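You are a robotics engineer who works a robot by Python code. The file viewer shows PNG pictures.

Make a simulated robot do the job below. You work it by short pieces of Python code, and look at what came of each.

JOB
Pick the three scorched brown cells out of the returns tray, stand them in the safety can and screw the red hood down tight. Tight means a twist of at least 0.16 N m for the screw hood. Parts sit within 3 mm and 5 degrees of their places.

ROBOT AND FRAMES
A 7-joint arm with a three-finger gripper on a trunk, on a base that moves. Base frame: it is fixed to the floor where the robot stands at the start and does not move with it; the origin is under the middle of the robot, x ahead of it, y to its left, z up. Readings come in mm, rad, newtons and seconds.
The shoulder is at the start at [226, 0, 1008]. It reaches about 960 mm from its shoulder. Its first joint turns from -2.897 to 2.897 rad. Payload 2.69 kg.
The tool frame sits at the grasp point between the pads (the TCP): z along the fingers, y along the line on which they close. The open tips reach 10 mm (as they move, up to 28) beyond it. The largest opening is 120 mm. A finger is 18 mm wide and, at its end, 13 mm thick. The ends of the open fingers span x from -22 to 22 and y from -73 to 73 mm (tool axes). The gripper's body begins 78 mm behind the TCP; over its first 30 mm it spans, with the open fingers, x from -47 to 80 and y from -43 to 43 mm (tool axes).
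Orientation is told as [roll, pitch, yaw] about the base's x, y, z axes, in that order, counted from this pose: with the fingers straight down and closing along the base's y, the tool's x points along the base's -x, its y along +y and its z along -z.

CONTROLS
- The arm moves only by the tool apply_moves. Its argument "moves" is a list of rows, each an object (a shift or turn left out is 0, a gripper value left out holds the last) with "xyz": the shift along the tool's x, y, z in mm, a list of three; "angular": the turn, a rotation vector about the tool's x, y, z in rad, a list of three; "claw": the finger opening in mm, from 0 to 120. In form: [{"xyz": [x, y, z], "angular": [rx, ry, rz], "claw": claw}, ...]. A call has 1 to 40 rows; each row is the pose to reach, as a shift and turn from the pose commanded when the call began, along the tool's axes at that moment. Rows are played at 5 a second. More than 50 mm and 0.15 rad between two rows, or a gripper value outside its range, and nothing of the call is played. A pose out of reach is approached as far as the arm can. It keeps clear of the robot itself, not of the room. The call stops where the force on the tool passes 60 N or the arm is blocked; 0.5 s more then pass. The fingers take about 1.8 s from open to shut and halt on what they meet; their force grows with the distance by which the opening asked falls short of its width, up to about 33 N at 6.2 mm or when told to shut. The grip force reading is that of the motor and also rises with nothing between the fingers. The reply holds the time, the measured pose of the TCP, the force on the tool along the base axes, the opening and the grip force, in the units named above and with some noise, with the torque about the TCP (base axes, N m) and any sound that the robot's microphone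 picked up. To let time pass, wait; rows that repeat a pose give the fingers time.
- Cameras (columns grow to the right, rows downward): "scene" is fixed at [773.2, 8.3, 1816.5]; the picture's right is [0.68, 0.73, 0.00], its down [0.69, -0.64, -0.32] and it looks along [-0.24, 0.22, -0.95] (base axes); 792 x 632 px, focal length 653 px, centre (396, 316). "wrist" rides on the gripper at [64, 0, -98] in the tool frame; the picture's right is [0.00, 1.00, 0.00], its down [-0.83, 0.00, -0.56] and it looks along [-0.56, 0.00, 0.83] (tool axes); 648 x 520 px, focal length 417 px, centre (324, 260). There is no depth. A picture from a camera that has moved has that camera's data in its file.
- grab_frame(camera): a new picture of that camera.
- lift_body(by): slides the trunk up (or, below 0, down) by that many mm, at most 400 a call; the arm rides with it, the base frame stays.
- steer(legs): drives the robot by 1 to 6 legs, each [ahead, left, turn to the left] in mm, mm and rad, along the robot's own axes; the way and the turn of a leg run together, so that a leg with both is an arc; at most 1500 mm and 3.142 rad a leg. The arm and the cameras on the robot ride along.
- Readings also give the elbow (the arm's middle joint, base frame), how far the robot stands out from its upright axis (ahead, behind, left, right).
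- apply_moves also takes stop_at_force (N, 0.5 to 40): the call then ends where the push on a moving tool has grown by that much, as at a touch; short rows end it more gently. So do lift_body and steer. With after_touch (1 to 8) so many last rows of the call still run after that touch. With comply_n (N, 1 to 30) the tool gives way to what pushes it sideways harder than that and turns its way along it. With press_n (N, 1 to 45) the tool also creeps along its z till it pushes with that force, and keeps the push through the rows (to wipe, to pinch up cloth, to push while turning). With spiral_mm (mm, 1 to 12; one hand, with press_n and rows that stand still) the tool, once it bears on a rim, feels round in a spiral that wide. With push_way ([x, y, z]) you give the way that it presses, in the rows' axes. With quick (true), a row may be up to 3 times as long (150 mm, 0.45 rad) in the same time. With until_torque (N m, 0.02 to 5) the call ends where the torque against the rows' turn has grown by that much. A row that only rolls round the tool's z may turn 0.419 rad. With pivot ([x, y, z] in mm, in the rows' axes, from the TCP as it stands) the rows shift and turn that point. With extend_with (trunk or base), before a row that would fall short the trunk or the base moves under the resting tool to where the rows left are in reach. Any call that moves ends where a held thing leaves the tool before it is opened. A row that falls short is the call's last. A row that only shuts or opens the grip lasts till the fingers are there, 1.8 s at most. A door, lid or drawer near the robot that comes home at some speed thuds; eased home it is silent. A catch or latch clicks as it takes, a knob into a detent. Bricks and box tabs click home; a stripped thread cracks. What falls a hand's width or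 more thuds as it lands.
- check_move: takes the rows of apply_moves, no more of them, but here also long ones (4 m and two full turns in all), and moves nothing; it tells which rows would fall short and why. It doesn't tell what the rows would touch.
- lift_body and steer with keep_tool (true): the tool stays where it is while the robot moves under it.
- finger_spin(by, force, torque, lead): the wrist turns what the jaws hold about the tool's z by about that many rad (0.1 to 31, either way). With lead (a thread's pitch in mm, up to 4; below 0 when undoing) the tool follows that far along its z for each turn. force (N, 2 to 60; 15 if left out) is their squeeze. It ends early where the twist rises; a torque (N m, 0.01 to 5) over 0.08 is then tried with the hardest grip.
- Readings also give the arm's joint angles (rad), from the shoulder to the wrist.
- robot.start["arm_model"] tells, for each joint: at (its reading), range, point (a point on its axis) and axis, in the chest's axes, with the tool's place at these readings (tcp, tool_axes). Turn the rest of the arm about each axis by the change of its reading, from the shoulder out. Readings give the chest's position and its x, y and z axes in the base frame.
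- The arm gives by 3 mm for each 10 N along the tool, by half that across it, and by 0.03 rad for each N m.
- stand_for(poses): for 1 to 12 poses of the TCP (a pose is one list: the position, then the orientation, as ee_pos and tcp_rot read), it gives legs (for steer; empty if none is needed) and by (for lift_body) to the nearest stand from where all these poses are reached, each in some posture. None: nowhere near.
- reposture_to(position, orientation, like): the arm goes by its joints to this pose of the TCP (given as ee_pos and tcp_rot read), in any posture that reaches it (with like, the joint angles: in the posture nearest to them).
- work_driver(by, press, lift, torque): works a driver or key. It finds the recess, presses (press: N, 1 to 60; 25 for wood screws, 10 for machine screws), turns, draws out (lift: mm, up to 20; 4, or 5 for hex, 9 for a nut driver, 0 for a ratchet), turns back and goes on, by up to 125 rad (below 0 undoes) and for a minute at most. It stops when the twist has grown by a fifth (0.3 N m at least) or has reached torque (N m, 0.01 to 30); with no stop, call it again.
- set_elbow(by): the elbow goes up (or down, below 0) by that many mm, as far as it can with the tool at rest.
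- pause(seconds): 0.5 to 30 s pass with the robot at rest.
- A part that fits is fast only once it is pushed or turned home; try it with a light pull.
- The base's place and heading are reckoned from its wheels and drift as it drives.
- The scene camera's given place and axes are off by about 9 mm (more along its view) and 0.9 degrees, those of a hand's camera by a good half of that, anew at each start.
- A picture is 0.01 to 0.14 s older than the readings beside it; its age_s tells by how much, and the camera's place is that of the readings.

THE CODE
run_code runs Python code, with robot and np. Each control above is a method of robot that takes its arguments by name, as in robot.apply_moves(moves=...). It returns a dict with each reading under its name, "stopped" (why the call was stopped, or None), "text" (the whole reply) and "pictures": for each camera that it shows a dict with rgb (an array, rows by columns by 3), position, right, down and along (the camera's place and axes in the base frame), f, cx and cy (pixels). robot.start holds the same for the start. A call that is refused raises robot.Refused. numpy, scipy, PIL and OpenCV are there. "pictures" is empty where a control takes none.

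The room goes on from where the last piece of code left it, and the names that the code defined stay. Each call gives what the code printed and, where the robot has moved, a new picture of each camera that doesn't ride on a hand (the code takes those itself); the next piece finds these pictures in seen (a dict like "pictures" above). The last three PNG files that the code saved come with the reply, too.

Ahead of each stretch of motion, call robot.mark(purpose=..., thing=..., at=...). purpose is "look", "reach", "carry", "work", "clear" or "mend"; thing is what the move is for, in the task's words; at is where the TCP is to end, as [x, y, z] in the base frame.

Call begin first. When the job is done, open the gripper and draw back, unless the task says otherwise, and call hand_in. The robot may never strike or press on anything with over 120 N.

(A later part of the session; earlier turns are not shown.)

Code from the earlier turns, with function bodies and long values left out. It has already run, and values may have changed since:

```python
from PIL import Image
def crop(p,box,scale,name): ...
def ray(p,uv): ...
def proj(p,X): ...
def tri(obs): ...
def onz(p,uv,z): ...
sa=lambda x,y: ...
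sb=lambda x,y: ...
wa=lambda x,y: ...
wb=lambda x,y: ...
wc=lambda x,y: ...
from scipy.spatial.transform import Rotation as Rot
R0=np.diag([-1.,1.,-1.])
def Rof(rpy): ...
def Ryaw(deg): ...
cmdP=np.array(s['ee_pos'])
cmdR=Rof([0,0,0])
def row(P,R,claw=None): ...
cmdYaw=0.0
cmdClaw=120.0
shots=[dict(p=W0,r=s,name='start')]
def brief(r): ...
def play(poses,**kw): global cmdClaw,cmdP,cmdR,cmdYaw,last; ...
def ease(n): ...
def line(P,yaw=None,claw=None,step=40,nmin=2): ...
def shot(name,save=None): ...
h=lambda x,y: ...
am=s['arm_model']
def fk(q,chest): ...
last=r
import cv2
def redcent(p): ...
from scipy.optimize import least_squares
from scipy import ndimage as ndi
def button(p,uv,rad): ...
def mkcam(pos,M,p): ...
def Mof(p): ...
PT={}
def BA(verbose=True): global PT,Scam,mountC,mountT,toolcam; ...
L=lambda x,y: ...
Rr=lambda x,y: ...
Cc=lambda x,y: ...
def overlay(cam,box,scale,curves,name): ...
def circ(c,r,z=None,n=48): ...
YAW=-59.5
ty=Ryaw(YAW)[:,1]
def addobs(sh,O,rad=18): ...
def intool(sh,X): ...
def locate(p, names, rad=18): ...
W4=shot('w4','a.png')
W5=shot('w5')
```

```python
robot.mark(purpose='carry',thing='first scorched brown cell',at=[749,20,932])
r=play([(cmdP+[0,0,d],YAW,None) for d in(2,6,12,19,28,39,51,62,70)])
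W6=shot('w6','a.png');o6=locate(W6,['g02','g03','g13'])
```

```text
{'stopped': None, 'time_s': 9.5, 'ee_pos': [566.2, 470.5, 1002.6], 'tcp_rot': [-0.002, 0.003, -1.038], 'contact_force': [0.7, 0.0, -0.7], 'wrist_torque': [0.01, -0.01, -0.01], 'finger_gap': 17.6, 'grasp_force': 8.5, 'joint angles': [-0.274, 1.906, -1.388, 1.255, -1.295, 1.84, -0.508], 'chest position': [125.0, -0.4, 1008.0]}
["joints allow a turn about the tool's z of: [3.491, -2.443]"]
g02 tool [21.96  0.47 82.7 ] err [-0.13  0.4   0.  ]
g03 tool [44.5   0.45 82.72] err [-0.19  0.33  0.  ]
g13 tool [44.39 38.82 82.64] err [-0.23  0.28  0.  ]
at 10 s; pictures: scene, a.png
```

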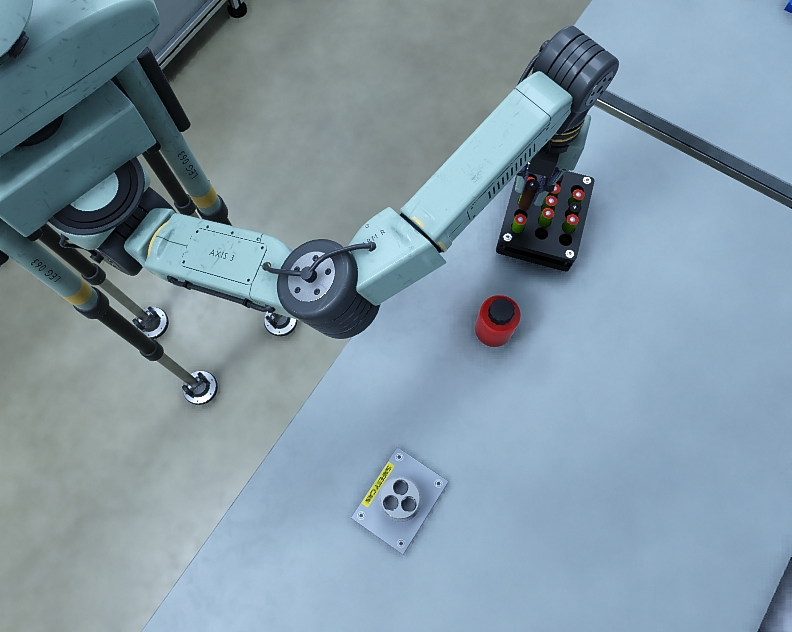

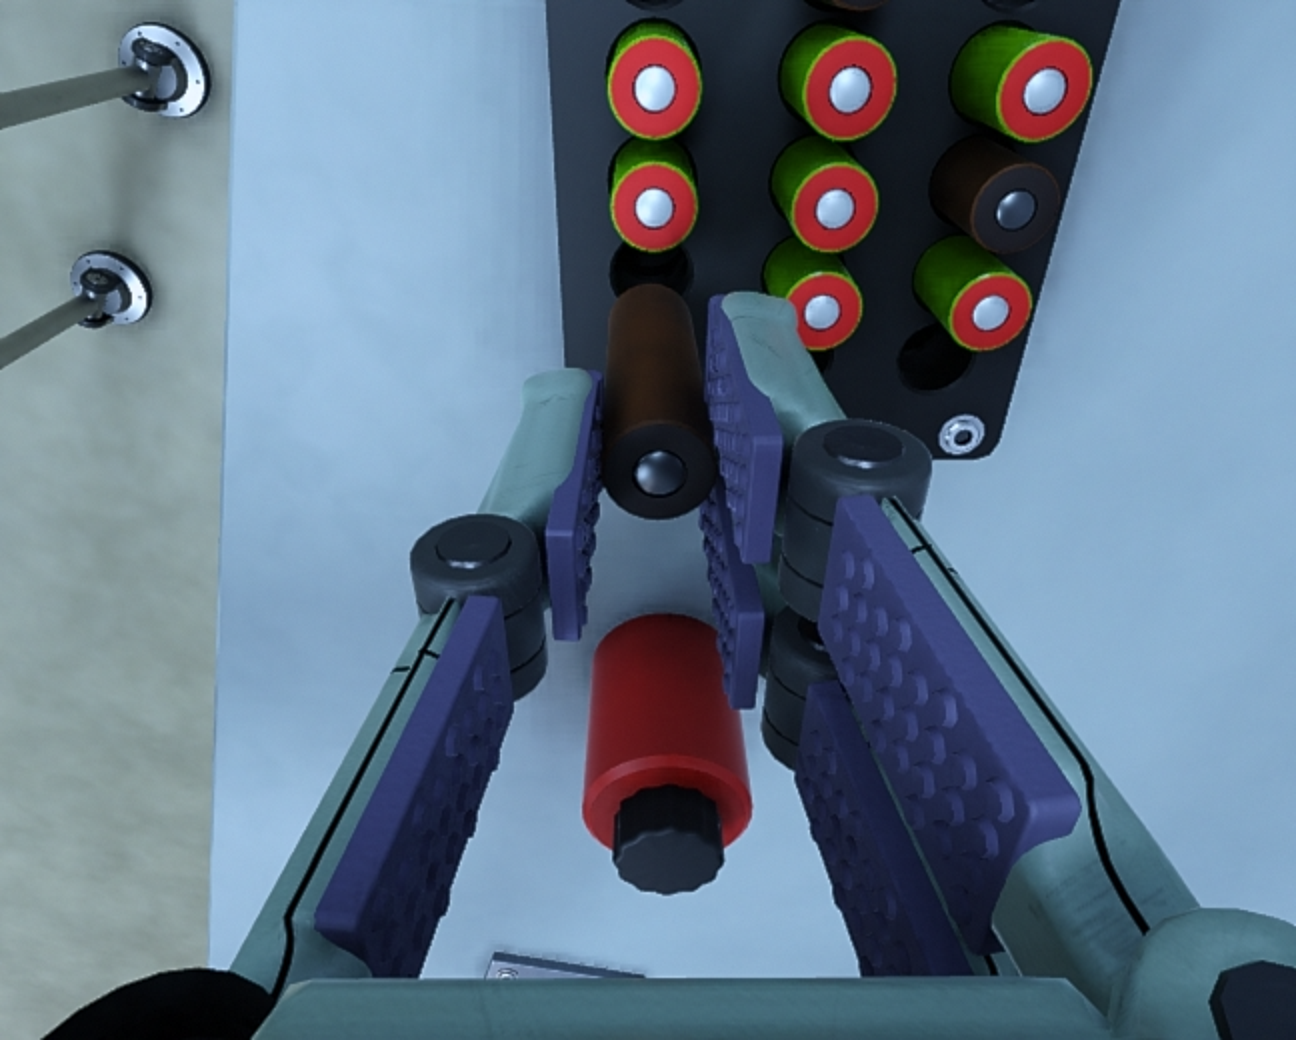

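```python
addobs(shots[-1],{'g03':h(654,89),'g02':h(653,208),'g13':h(849,89),'g12':h(834,209),'g11':h(822,312),'g23':h(1044,90),'bC':h(1016,210),'g21':h(990,313),'ts1':h(962,435),'knob':h(668,861)})
addobs([x for x in shots if x['name']=='w4'][0],{'g03':h(657,166),'g02':h(654,335),'g00':h(652,585),'g13':h(958,167),'g12':h(925,336),'bC':h(1195,337),'g21':h(1140,473),'ts1':h(1062,594),'bA':h(653,472)},22)
from scipy.interpolate import BSpline
def curve(ctrl,yaw=None,claw=None,step=42,yawspan=(0.1,0.9)):
    # smooth path: a clamped quadratic B-spline with these control points
    C=np.vstack([cmdP]+[np.array(c,float) for c in ctrl]);k=2
    kn=np.r_[[0]*k,np.linspace(0,1,len(C)-k+1),[1]*k];Q=BSpline(kn,C,k)(np.linspace(0,1,600))
    sL=np.r_[0,np.cumsum(np.linalg.norm(np.diff(Q,axis=0),axis=1))];yaw=cmdYaw if yaw is None else yaw
    n=int(np.ceil(1.43*max(sL[-1]/step,abs(np.radians(yaw-cmdYaw))/0.14/(yawspan[1]-yawspan[0]))))
    return [(np.array([np.interp(u*sL[-1],sL,Q[:,i]) for i in range(3)]),cmdYaw+(yaw-cmdYaw)*np.clip((u-yawspan[0])/(yawspan[1]-yawspan[0]),0,1),claw(u) if callable(claw) else claw) for u in ease(n)]
H=PT['h2']
r=play(curve([cmdP+[0,0,36],[590,410,1042],[H[0]-12,H[1]+40,1042],[H[0],H[1],1015]],step=38))
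W7=shot('w7','a.png');crop(W7,(240,10,440,270),5,'b.png')
```

```text
{'stopped': 'stopped in row 9: the held thing left the tool; the commanded pose is now the measured one', 'time_s': 11.6, 'ee_pos': [632.3, 303.4, 1042.1], 'tcp_rot': [0.002, 0.006, -1.037], 'contact_force': [-0.7, -0.6, 0.9], 'wrist_torque': [0.01, -0.02, -0.02], 'finger_gap': 14.2, 'grasp_force': 0.0, 'joint angles': [0.169, 1.906, -1.21, 1.506, -1.234, 1.927, -0.644], 'chest position': [126.3, -0.0, 1008.5]}
["joints allow a turn about the tool's z of: [3.665, -2.269]", 'heard: thud', 'stopped in row 9: the held thing left the tool; the commanded pose is now the measured one']
at 12 s; pictures: scene, a.png, b.png
```

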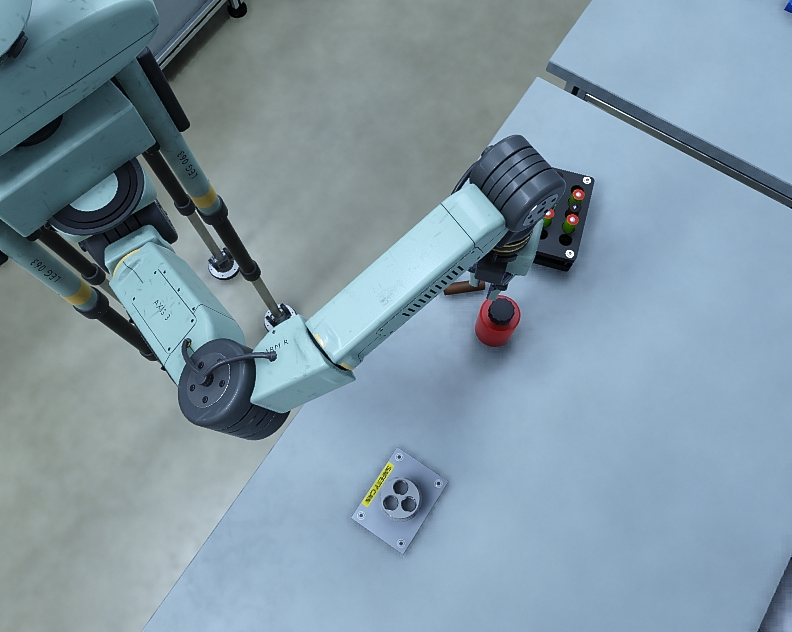

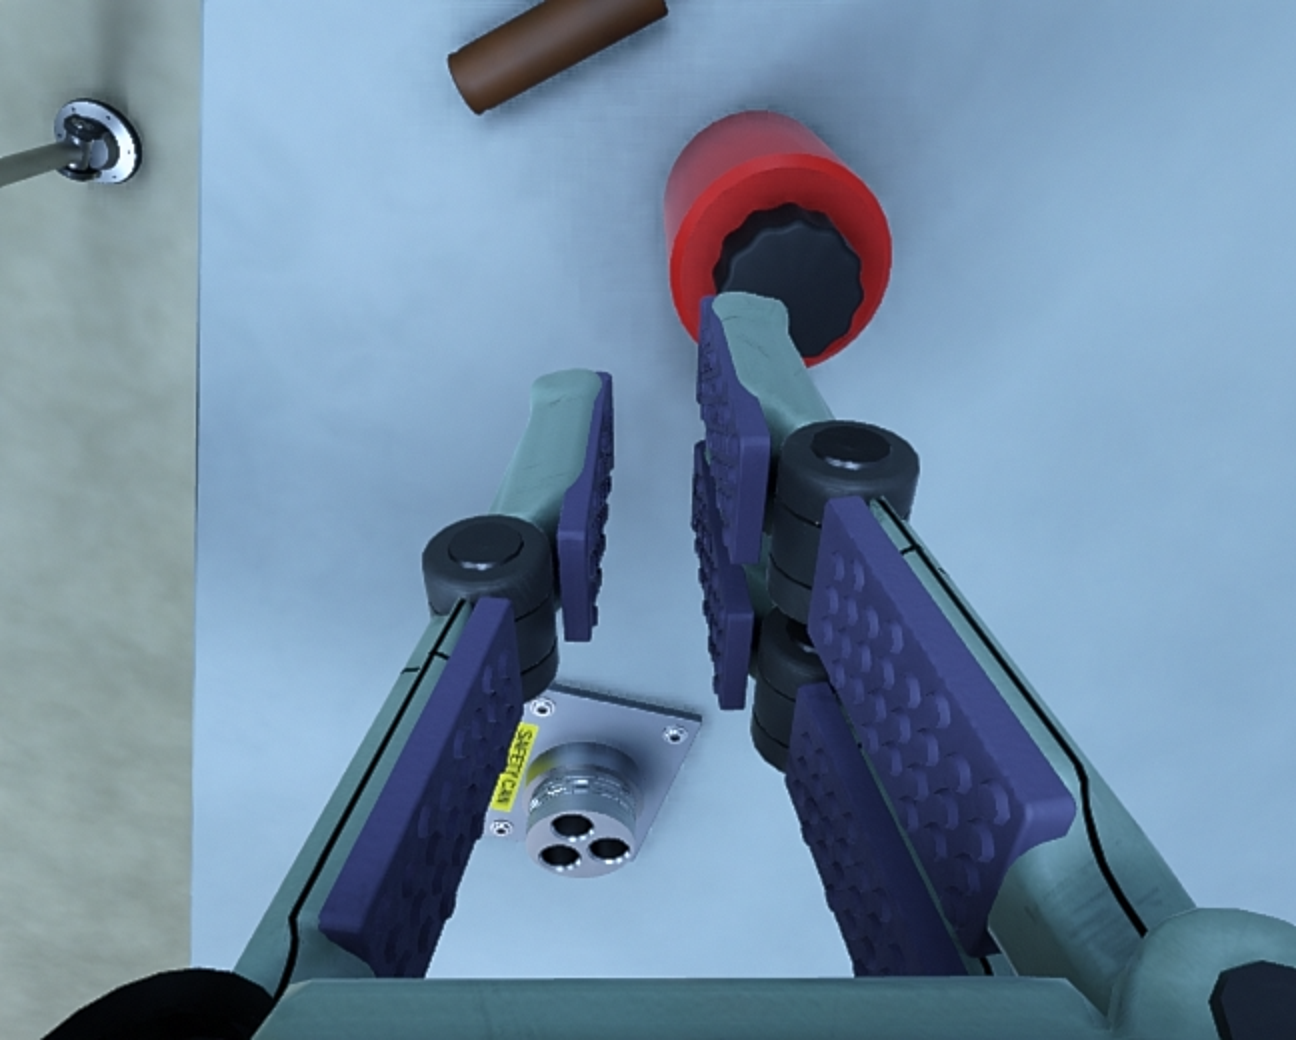

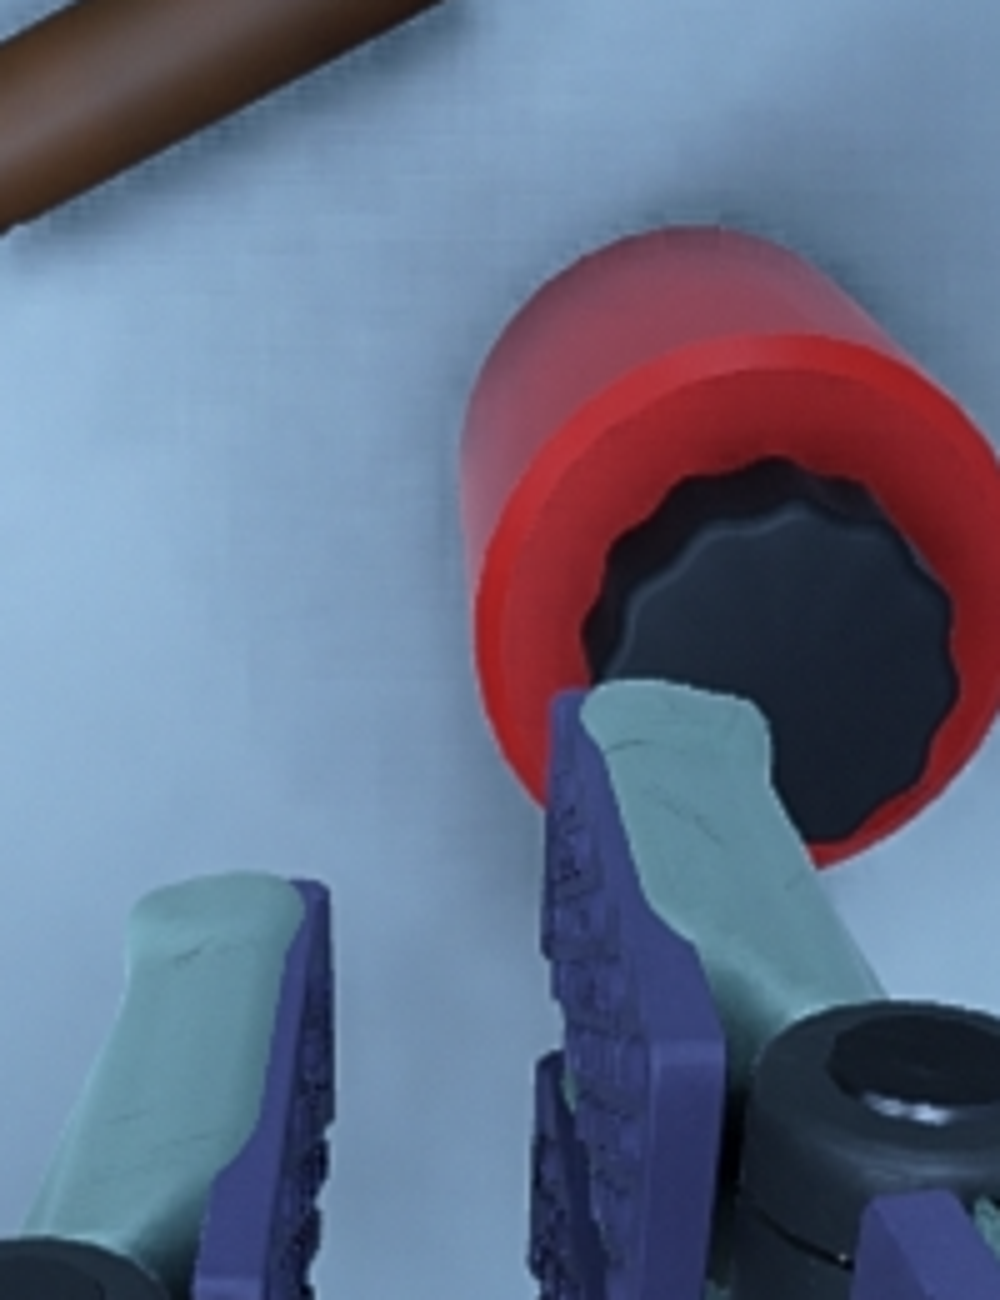

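```python
Sa=seen['scene']
Sb=robot.grab_frame(camera='scene')['pictures']['scene']
W8=robot.grab_frame(camera='wrist')['pictures']['wrist']
im=np.hstack([Sa['rgb'][230:360,400:550],Sb['rgb'][230:360,400:550]]);Image.fromarray(im).resize((1500,650),Image.BICUBIC).save('a.png')
crop(W8,(0,0,648,520),2,'b.png')
crop(W6,(260,130,400,290),7,'c.png')
```

```text
at 12 s; pictures: a.png, b.png, c.png
```

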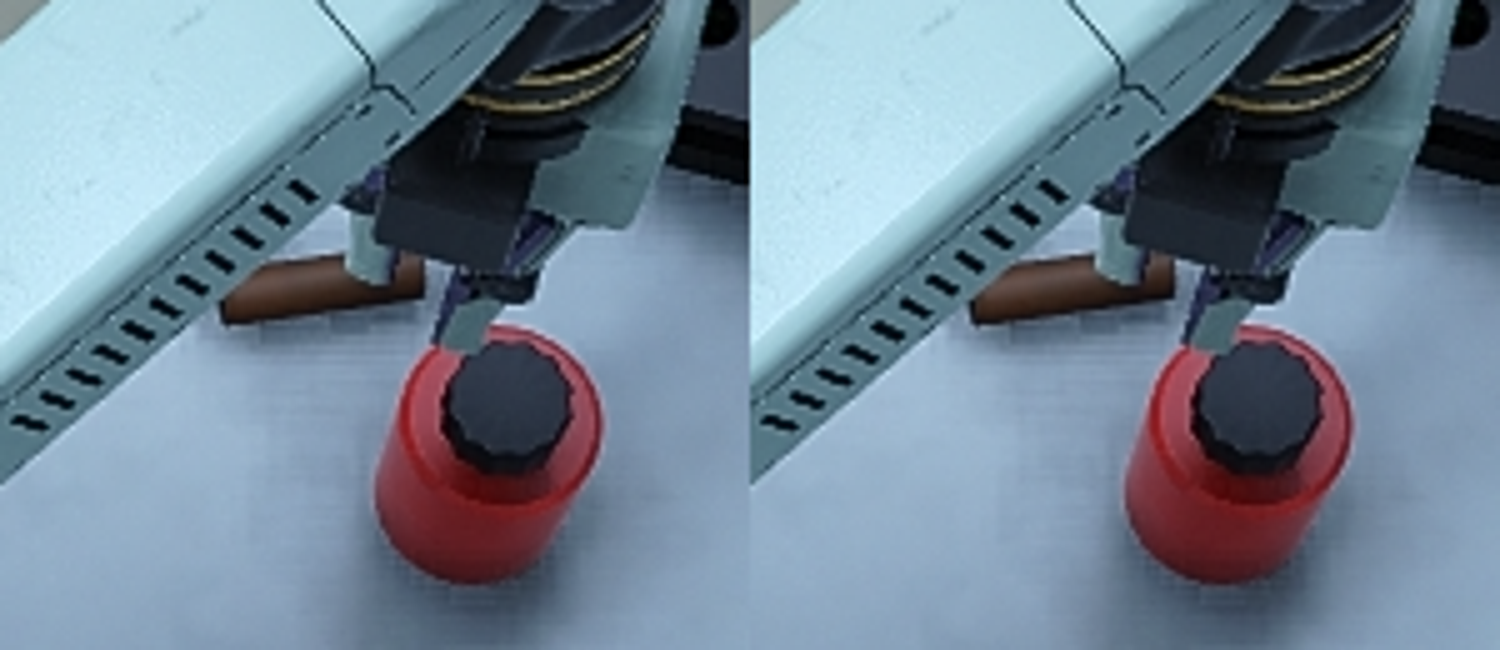

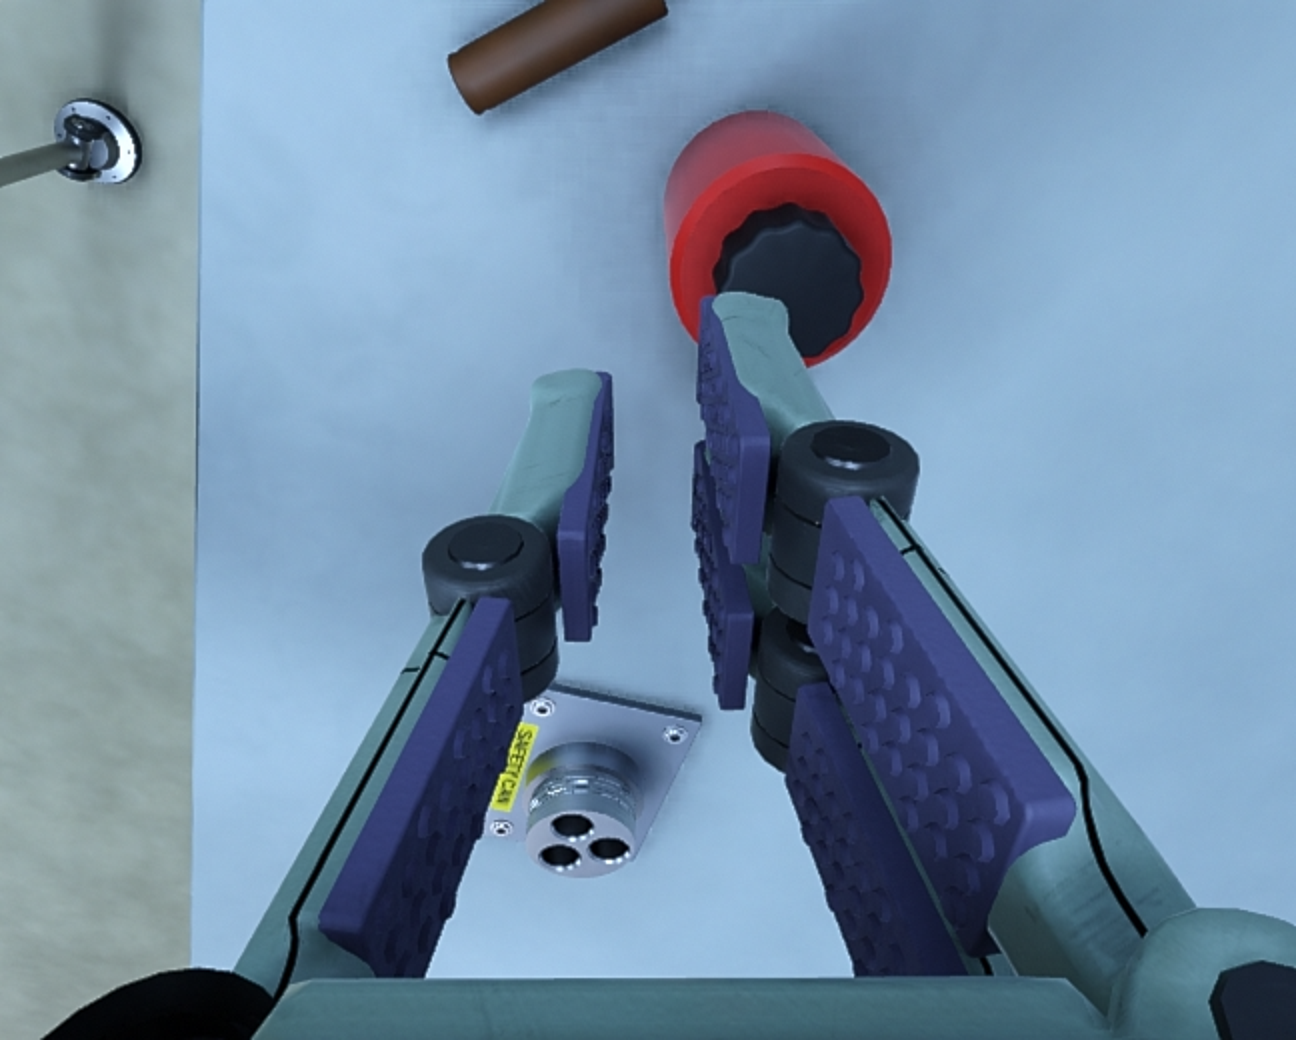

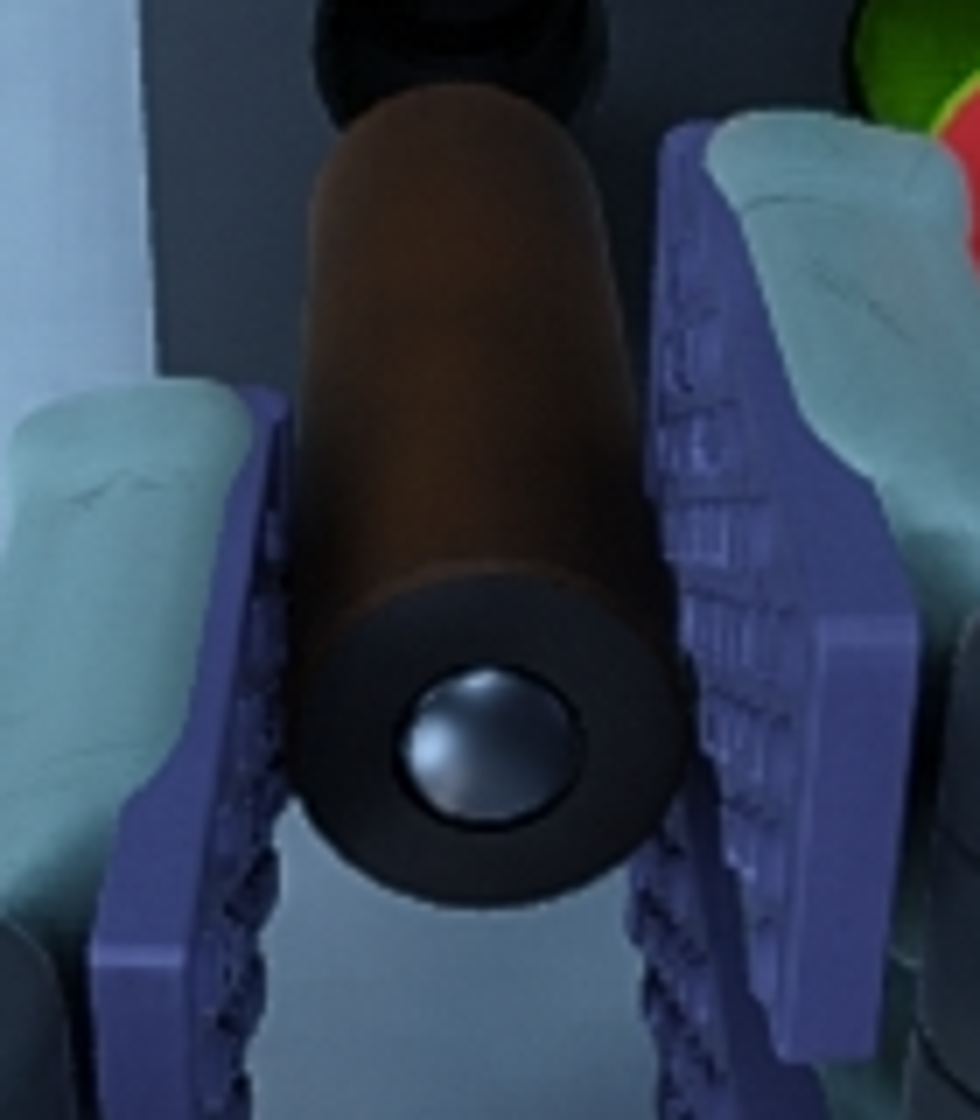

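```python
addobs([x for x in shots if x['name']=='w7'][0],{'cs0':h(542,708),'cs1':h(675,735),'cs2':h(501,828),'h0':h(573,827),'h1':h(609,850),'h2':h(559,857)})
BA()
sh7=[x for x in shots if x['name']=='w7'][0];sh6=[x for x in shots if x['name']=='w6'][0]
e1s=(400+221/5,230+297/5);e2s=(400+423/5,230+270/5)
print(tri([(Scam,e1s),(sh7['cam'],h(464,84))]))
print('ends',onz(Scam,e1s,857),onz(Scam,e2s,857),onz(sh7['cam'],h(464,84),857))
print([onz(sh7['cam'],h(*u),857).round(1) for u in((449,55),(479,113),(667,12))])
cc_=lambda x,y:(260+x/7,130+y/7)
print('top',onz(toolcam,cc_(492,742),12.5))
for L_ in(60,65,70):print('bottom near rim',L_,onz(toolcam,cc_(457,84),12.5+L_))
print([ (p[0]).round(0) for p in []])
```

```text
cost 45.96694215360559 194
mount [ 2.03 -2.39 -2.16] [-0.007  -0.0059 -0.0046] sd [0.3033 0.2554 0.3384 0.0017 0.0021 0.0017]
scene [14.1 -7.8 11.1] [-0.0077 -0.0017  0.0014]
start [ 0.12 -0.13 -0.14] [ 0.0001  0.0002 -0.0002]
w1 [-0.43  0.54  0.28] [-0.0008 -0.0006  0.0012]
w2 [ 0.42 -0.76 -0.33] [-0.0015 -0.     -0.0017]
w3 [-0.81  0.21  0.01] [-0.      0.0002  0.0009]
w4 [1.19 0.41 0.26] [ 0.0002 -0.0007  0.0008]
w6 [-0.04 -0.34  0.03] [0.0001 0.0004 0.0006]
w7 [-0.2   0.   -0.13] [ 0.0008  0.001  -0.0012]
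bA [566.4 469.8 919.4] [0.4 0.3 0.6]
bB [564.9 547.7 919.4] [0.6 0.5 1. ]
bC [621.4 528.4 919.6] [0.5 0.3 0.7]
cs0 [709.2  73.3 853.5] [1.  1.  1.3]
cs1 [775.5  89.2 853.5] [1.1 0.9 1.3]
cs2 [732.2 -22.4 853.5] [1.2 1.2 1.3]
g00 [577.8 450.4 919.9] [0.4 0.3 0.5]
g02 [554.9 489.3 919.8] [0.3 0.3 0.5]
g03 [543.5 508.7 919.9] [0.3 0.3 0.5]
g11 [599.5 489.3 919.8] [0.4 0.3 0.5]
g12 [588.  508.8 919.9] [0.4 0.3 0.5]
g13 [576.6 528.2 919.9] [0.4 0.3 0.5]
g21 [632.6 508.8 919.8] [0.5 0.3 0.5]
g23 [609.7 547.7 919.9] [0.5 0.3 0.6]
h0 [744.   44.2 890.3] [1.1 1.  1.2]
h1 [767.8  37.1 890.3] [1.2 1.  1.2]
h2 [749.5  19.9 890.3] [1.1 1.1 1.2]
knob [663.5 318.1 937.7] [0.6 0.6 0.7]
ts0 [579.4 425.5 894.3] [0.4 0.4 0.6]
ts1 [665.2 475.8 894.3] [0.6 0.4 0.6]
ts2 [511.2 541.9 894.2] [0.5 0.5 0.6]
(array([565.83816379, 304.40995349, 854.58383074]), [0.1, 0.1])
ends [566.3185935  303.64226976 857.        ] [603.50213449 357.14187118 857.        ] [566.16541957 304.88069631 857.        ]
[array([559.2, 309.7, 857. ]), array([573.4, 299.9, 857. ]), array([609.5, 352.5, 857. ])]
top [-1.09917866  0.67215254 12.5       ]
bottom near rim 60 [ 8.99636302 -0.3910297  72.5       ]
bottom near rim 65 [ 7.34476085 -0.33300047 77.5       ]
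bottom near rim 70 [ 5.69315868 -0.27497124 82.5       ]
[]
at 12 s; pictures: none, as the robot has not moved
```

```python
fr=[robot.grab_frame(camera='wrist')['pictures']['wrist']['rgb'].astype(float) for i in range(6)]
av=np.mean(fr,0);crop({'rgb':255*(av/255)**0.7},(210,0,350,70),10,'a.png')
fr=[robot.grab_frame(camera='scene')['pictures']['scene']['rgb'].astype(float) for i in range(6)]
av=np.mean(fr,0);crop({'rgb':255*(av/255)**0.7},(435,270,495,305),20,'b.png')
print(last['text'])
```

```text
time_s: 11.6
ee_pos: [632.3, 303.4, 1042.1]
tcp_rot: [0.002, 0.006, -1.037]
contact_force: [-0.7, -0.6, 0.9]
wrist_torque: [0.01, -0.02, -0.02]
finger_gap: 14.2
grasp_force: 0.0
joint angles: [0.169, 1.906, -1.21, 1.506, -1.234, 1.927, -0.644]
elbow: [563.7, -24.8, 1137.7]
joints allow a turn about the tool's z of: [3.665, -2.269]
trunk travel left (down, up): [-586.0, 28.0]
robot x, y, heading: [-1.6, 4.6, -0.001]
stands out: [682.0, 306.0, 384.0, 306.0]
chest position: [126.3, -0.0, 1008.5]
chest axes: [[1.0, 0.0, -0.0001], [0.0, 1.0, 0.0004], [0.0001, -0.0004, 1.0]]
heard: thud
stopped in row 9: the held thing left the tool; the commanded pose is now the measured one
at 12 s; pictures: a.png, b.png
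```

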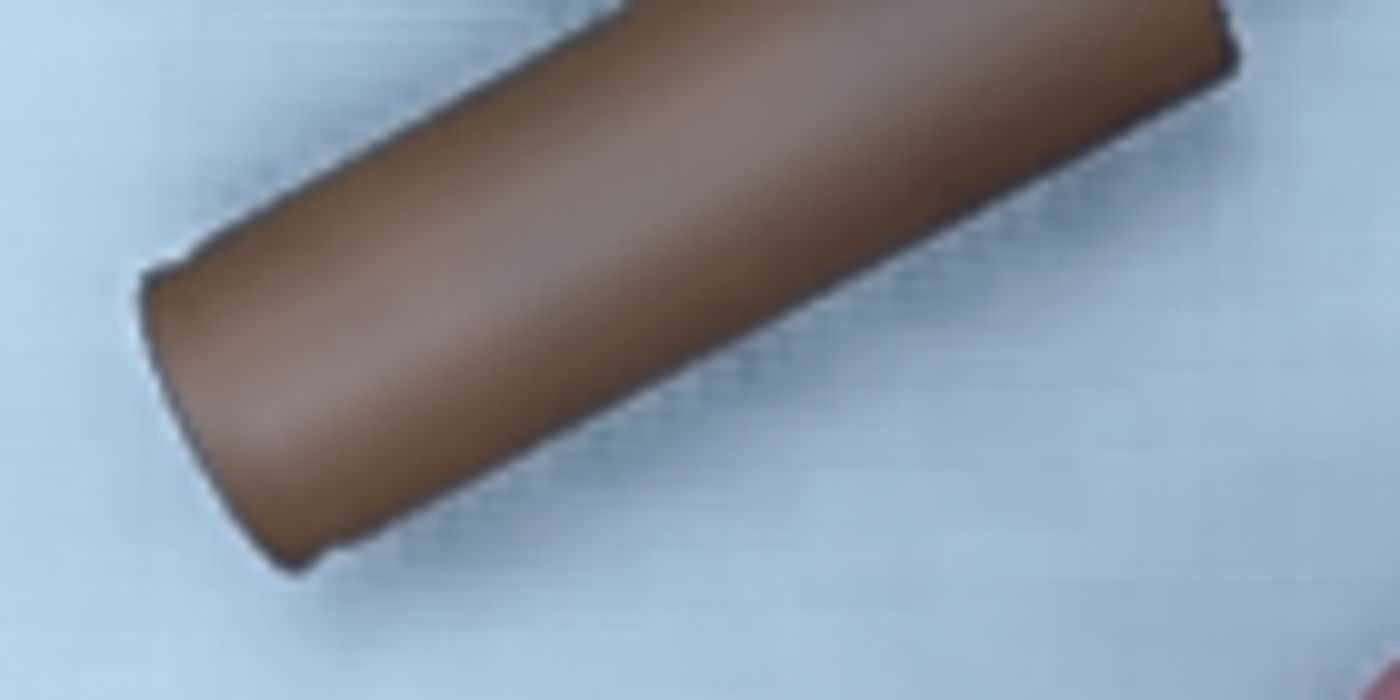

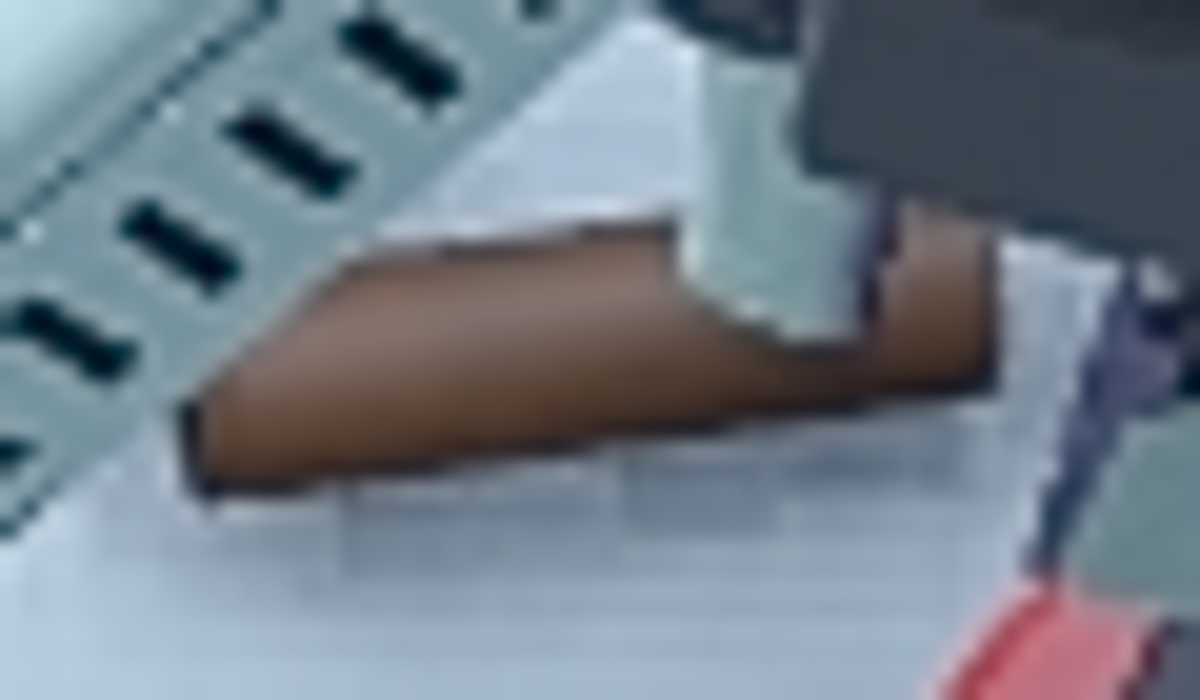

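```python
def Ryaw(y):
    y=np.atleast_1d(y).astype(float)
    return Rof([0,np.radians(y[1]) if len(y)>1 else 0,np.radians(y[0])])
chest=np.array([125,-0.4,1008.])
def fkall(q):
    T=np.eye(4);pts=[]
    for i in range(7):
        pt=np.array(am['point'][i]);pts.append(T[:3,:3]@pt+T[:3,3]+chest)
        Ri=Rot.from_rotvec(np.array(am['axis'][i])/np.linalg.norm(am['axis'][i])*(q[i]-am['at'][i])).as_matrix()
        M=np.eye(4);M[:3,:3]=Ri;M[:3,3]=pt-Ri@pt;T=T@M
    return T[:3,:3]@am['tcp']+T[:3,3]+chest,T[:3,:3]@R0,pts
lo,hi=np.array(am['range']).T
def ik(P,R,q0):
    def f(q):
        p,r_,_=fkall(q);return np.r_[(p-P),300*Rot.from_matrix(r_@R.T).as_rotvec(),3*(q-q0)]
    return least_squares(f,np.clip(q0,lo+.05,hi-.05),bounds=(lo+.04,hi-.04)).x
q=np.array(last['joint angles'])
keys=[(cmdP,(-59.5,0)),([566,303,940],(55,-7)),([572,313,877],(55,-7)),([572,313,950],(55,-7)),([610,200,1000],(-20,5)),([670,80,1010],(-110,30)),([720,20,990],(-170,83)),([730,16,918],(-170,83))]
for (Pa,ya),(Pb,yb) in zip(keys,keys[1:]):
    for u in np.linspace(0,1,9)[1:]:
        q=ik(np.array(Pa)*(1-u)+np.array(Pb)*u,Ryaw(np.array(ya)*(1-u)+np.array(yb)*u),q)
    p_,r_,pts=fkall(q);print(Pb,yb,q.round(2),'elbow',pts[3].round(),'wrist',pts[5].round(),(p_-Pb).round(1))
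print(robot.check_move(moves=[row(P,Ryaw(y)) for P,y in keys[1:]])['text'])
print(onz(Scam,(537,77),847.5),onz(Scam,(145,630),847.5))
```

```text
[566, 303, 940] (55, -7) [ 0.24  1.62 -1.15  1.96 -1.45  1.85 -2.36] elbow [ 581.  -54. 1038.] wrist [ 550.  280. 1174.] [-0.  0.  0.]
[572, 313, 877] (55, -7) [ 0.25  1.53 -1.27  1.99 -1.57  1.77 -2.37] elbow [ 583.  -55. 1005.] wrist [ 556.  290. 1111.] [-0. -0.  0.]
[572, 313, 950] (55, -7) [ 0.21  1.63 -1.15  1.91 -1.45  1.86 -2.38] elbow [ 582.  -44. 1046.] wrist [ 556.  290. 1184.] [-0. -0. -0.]
[610, 200, 1000] (-20, 5) [ 0.46  1.76 -1.12  1.8  -1.18  1.94 -1.32] elbow [ 553. -130. 1089.] wrist [ 629.  193. 1234.] [ 0. -0. -0.]
[670, 80, 1010] (-110, 30) [ 1.03  1.65 -1.06  1.98 -1.18  1.49 -0.17] elbow [ 436. -291. 1053.] wrist [ 630.  -31. 1214.] [ 0. -0.  0.]
[720, 20, 990] (-170, 83) [ 1.26  1.01 -1.31  2.53 -2.81  1.16  0.83] elbow [ 352. -285.  824.] wrist [ 509.  -25. 1021.] [18.4 -1.6  0.9]
[730, 16, 918] (-170, 83) [ 0.18  0.09 -0.07  2.53 -2.82  1.18 -0.15] elbow [291. -10. 652.] wrist [502. -31. 945.] [ 1.5 -2.6 -0.7]
would fall short: row 6, 7 (row 6: joint 4 at its end (1 is at the shoulder); short by 8.0 mm and 0.157 rad; another posture of the arm reaches the last pose; with extend_with the robot looks for a place from which the rows are in reach)
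[384.54909341 713.67268413 847.5       ] [ 642.84653563 -338.99690738  847.5       ]
at 12 s; pictures: scene
```

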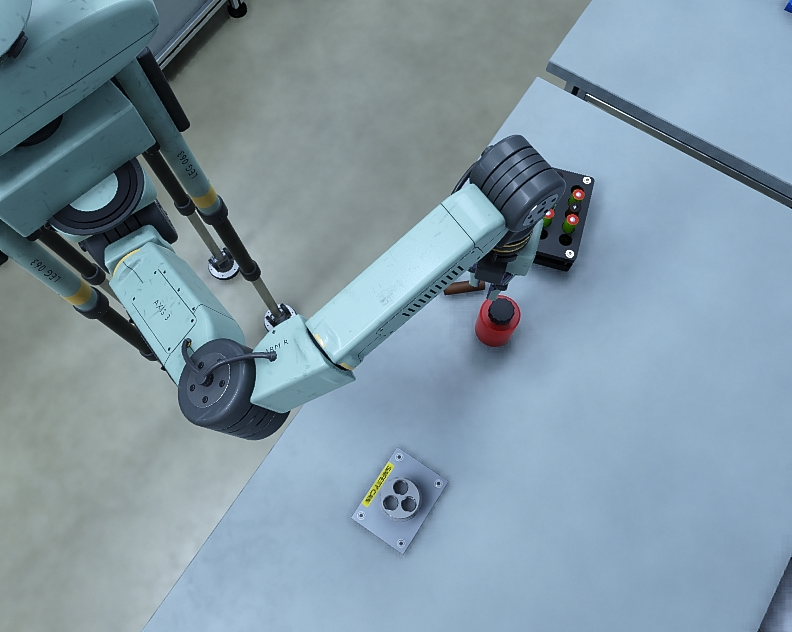

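```python
q=np.array(last['joint angles'])
keys=[(cmdP,(-59.5,0)),([566,303,940],(55,-7)),([572,313,877],(55,-7)),([572,313,950],(55,-7)),([610,200,1000],(20,10)),([690,80,1010],(-35,45)),([750,0,980],(-90,83)),([750,0,918],(-90,83))]
for (Pa,ya),(Pb,yb) in zip(keys,keys[1:]):
    for u in np.linspace(0,1,9)[1:]:
        q=ik(np.array(Pa)*(1-u)+np.array(Pb)*u,Ryaw(np.array(ya)*(1-u)+np.array(yb)*u),q)
    p_,r_,pts=fkall(q);print(Pb,yb,q.round(2),'elbow',pts[3].round(),'wrist',pts[5].round(),(p_-Pb).round(1))
print(robot.check_move(moves=[row(P,Ryaw(y)) for P,y in keys[1:]])['text'])
```

```text
[566, 303, 940] (55, -7) [ 0.24  1.62 -1.15  1.96 -1.45  1.85 -2.36] elbow [ 581.  -54. 1038.] wrist [ 550.  280. 1174.] [-0.  0.  0.]
[572, 313, 877] (55, -7) [ 0.25  1.53 -1.27  1.99 -1.57  1.77 -2.37] elbow [ 583.  -55. 1005.] wrist [ 556.  290. 1111.] [-0. -0.  0.]
[572, 313, 950] (55, -7) [ 0.21  1.63 -1.15  1.91 -1.45  1.86 -2.38] elbow [ 582.  -44. 1046.] wrist [ 556.  290. 1184.] [-0. -0. -0.]
[610, 200, 1000] (20, 10) [ 0.43  1.83 -1.21  1.71 -1.09  1.97 -2.05] elbow [ 553. -113. 1111.] wrist [ 649.  214. 1232.] [ 0.  0. -0.]
[690, 80, 1010] (-35, 45) [ 0.67  1.83 -1.46  1.25 -0.56  1.95 -1.69] elbow [ 518. -190. 1103.] wrist [ 826.  -16. 1176.] [ 0. -0. -0.]
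[750, 0, 980] (-90, 83) [ 1.16  1.46 -1.45  1.5  -0.29  1.26 -1.41] elbow [ 399. -315.  972.] wrist [ 750. -234. 1009.] [ 0. -0.  0.]
[750, 0, 918] (-90, 83) [ 1.17  1.38 -1.52  1.49 -0.34  1.27 -1.49] elbow [ 397. -311.  940.] wrist [ 750. -234.  947.] [-0.  0.  0.]
every row is in reach
at 12 s; pictures: scene
```

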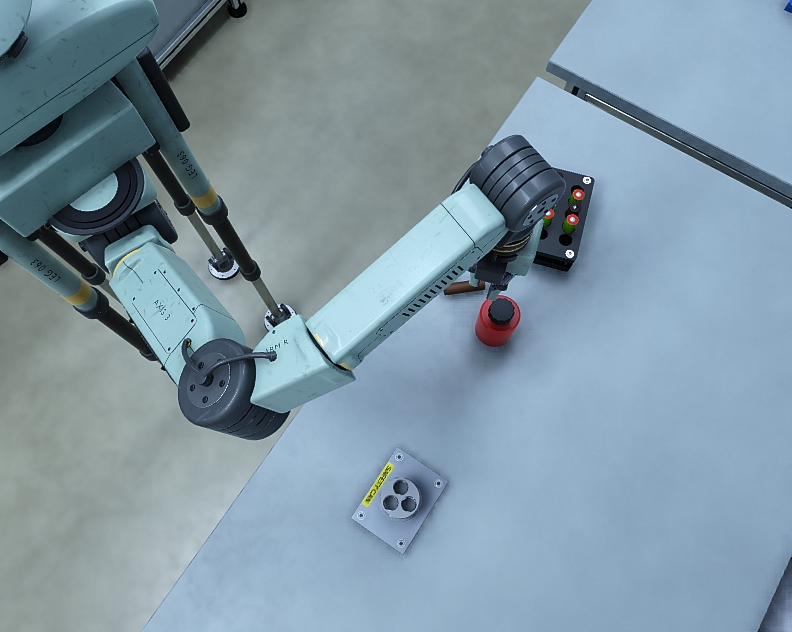

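```python
def Y2(y):
    y=np.atleast_1d(y).astype(float);return y if len(y)>1 else np.r_[y,0.]
def play(poses,**kw):
    global cmdP,cmdR,cmdYaw,cmdClaw,last
    rows=[row(P,Ryaw(y),c) for P,y,c in poses]
    r=robot.apply_moves(moves=rows,**kw);last=r
    P,y,c=poses[-1]
    if c is not None:cmdClaw=c
    if r['stopped']:
        cmdP=np.array(r['ee_pos']);cmdR=Rof(r['tcp_rot'])
        cmdYaw=Y2(min(poses,key=lambda p:Rot.from_matrix(cmdR.T@Ryaw(p[1])).magnitude())[1])
    else:
        cmdP=np.array(P,float);cmdYaw=Y2(y);cmdR=Ryaw(y)
    brief(r);print('elbow',r.get('elbow'),'cmd',cmdP.round(1));return r
def line(P,yaw=None,claw=None,step=40,nmin=2):
    P=np.array(P,float);yaw=cmdYaw if yaw is None else Y2(yaw)
    n=max(nmin,int(np.ceil(1.43*max(np.linalg.norm(P-cmdP)/step,np.linalg.norm(np.radians(yaw-cmdYaw))/0.14))))
    return [(cmdP+(P-cmdP)*u,cmdYaw+(yaw-cmdYaw)*u,claw) for u in ease(n)]
def curve(ctrl,claw=None,step=42,astep=0.145):
    # ctrl: (position, (yaw,pitch)) control points of a clamped quadratic B-spline
    C=np.vstack([np.r_[cmdP,cmdYaw]]+[np.r_[np.array(c,float),Y2(y)] for c,y in ctrl]);k=2
    kn=np.r_[[0]*k,np.linspace(0,1,len(C)-k+1),[1]*k];Q=BSpline(kn,C,k)(np.linspace(0,1,600));D=np.diff(Q,axis=0)
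    sL=np.r_[0,np.cumsum(((np.linalg.norm(D[:,:3],axis=1)/step)**4+(np.linalg.norm(np.radians(D[:,3:]),axis=1)/astep)**4)**.25)]
    n=int(np.ceil(1.43*sL[-1]));out=[]
    for u in ease(n):
        v=np.array([np.interp(u*sL[-1],sL,Q[:,i]) for i in range(5)]);out.append((v[:3],v[3:],claw(u) if callable(claw) else claw))
    return out
cmdYaw=Y2(-59.5)
robot.mark(purpose='mend',thing='fallen scorched brown cell',at=[572.7,313.7,878])
pp=curve([([575,313,1025],(35,-5)),([572.7,313.7,922],(55,-7))],claw=36,step=30);print(len(pp))
r=play(pp)
W9=shot('w9','a.png')
```

```text
21
{'stopped': None, 'time_s': 16.2, 'ee_pos': [572.6, 315.1, 921.6], 'tcp_rot': [-0.002, -0.118, 0.965], 'contact_force': [-0.1, -0.2, 0.3], 'wrist_torque': [0.03, 0.01, -0.02], 'finger_gap': 35.8, 'grasp_force': 0.1, 'joint angles': [0.262, 1.716, -1.278, 1.939, -1.407, 1.702, -2.393], 'chest position': [125.0, 0.0, 1008.9]}
["joints allow a turn about the tool's z of: [5.411, -0.524]"]
elbow [575.9, -59.6, 1068.5] cmd [572.7 313.7 922. ]
at 16 s; pictures: scene, a.png
```

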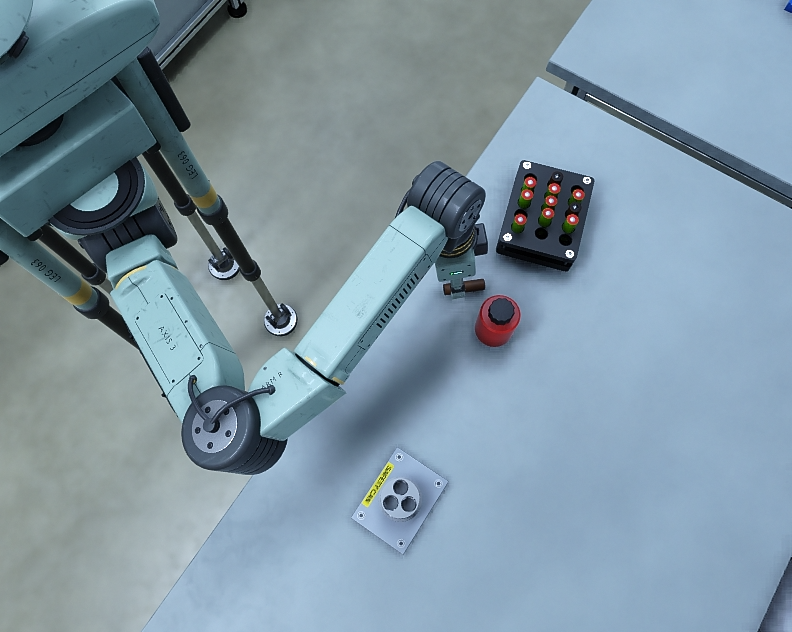

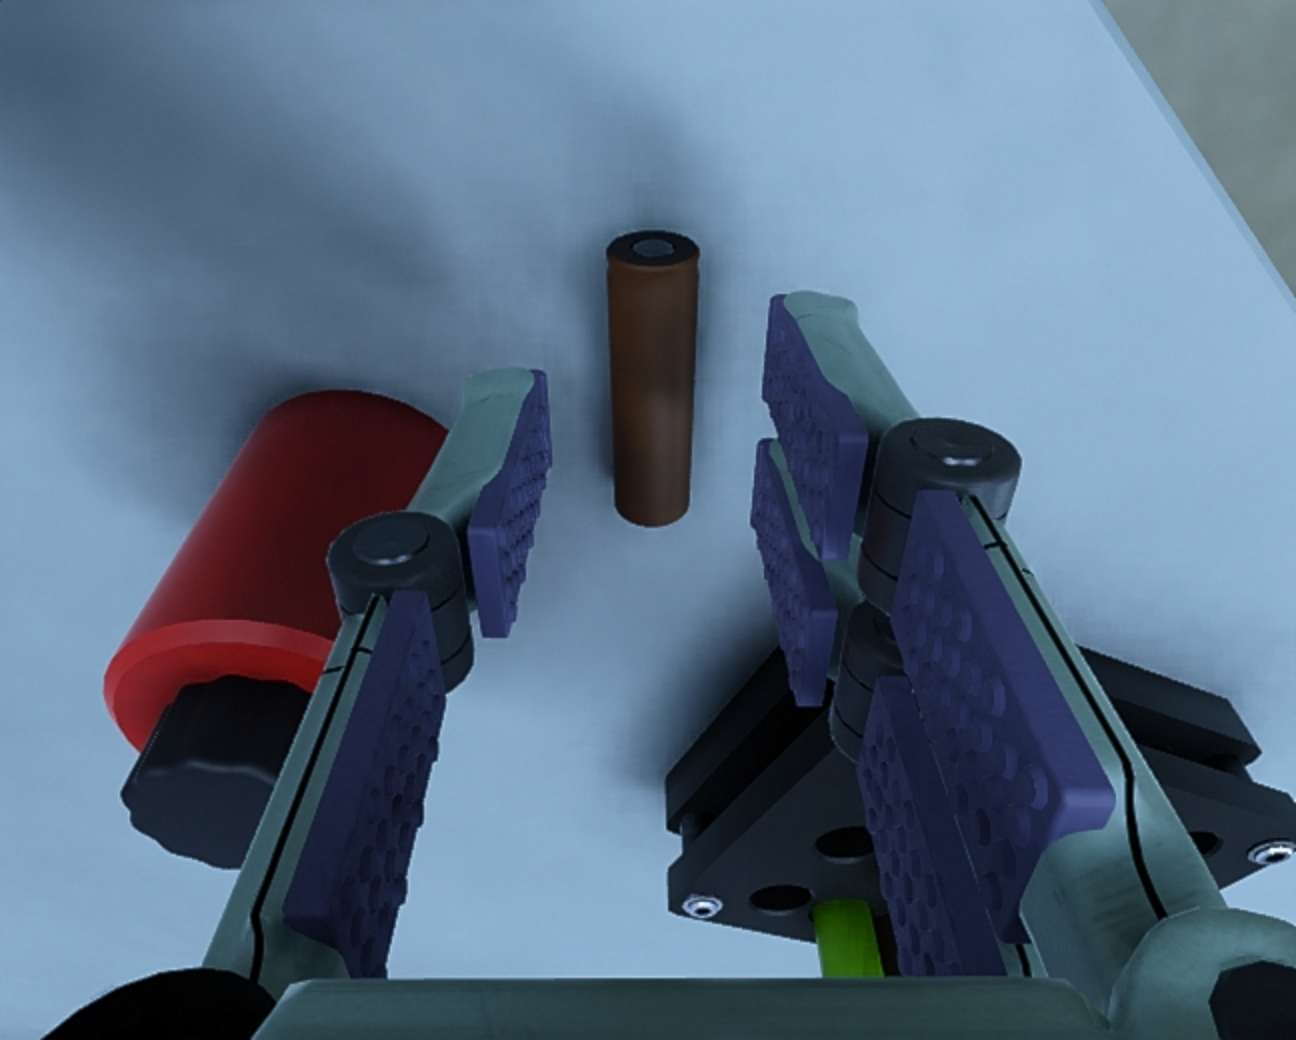

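```python
sh9=shots[-1]
addobs(sh9,{'ts1':h(702,907),'ts0':h(1272,854),'e1':h(653,248)})
sh7['obs']['e1']=(210+215/10,425/10)
BA(False)
print(PT['e1'],PT['ts0'],PT['g02'],PT['h2'],mountT,sh9['P'])
print(intool(sh9,PT['e1']),onz(sh9['cam'],h(652,510),PT['e1'][2]))
print('width',np.linalg.norm(onz(sh9['cam'],h(607.5,280),PT['e1'][2])-onz(sh9['cam'],h(699,280),PT['e1'][2])))
overlay(sh9['cam'],(40,180,240,450),4,[circ(PT['knob'],18.5),circ(PT['knob'],30,PT['knob'][2]-19),circ(PT['knob'],30,847.5)],'a.png')
```

```text
[566.18374433 304.40474635 857.49384206] [578.41827249 426.52951228 896.15341098] [554.4568978  489.47674419 920.8836459 ] [748.53765851  21.70769626 892.03267233] [  66.25802618   -2.39056978 -100.20509108] [572.89802082 314.65219589 920.88632376]
[19.64 -0.09 61.51] [603.44462854 358.7126546  857.49384206]
width 18.0275908571015
at 16 s; pictures: a.png
```

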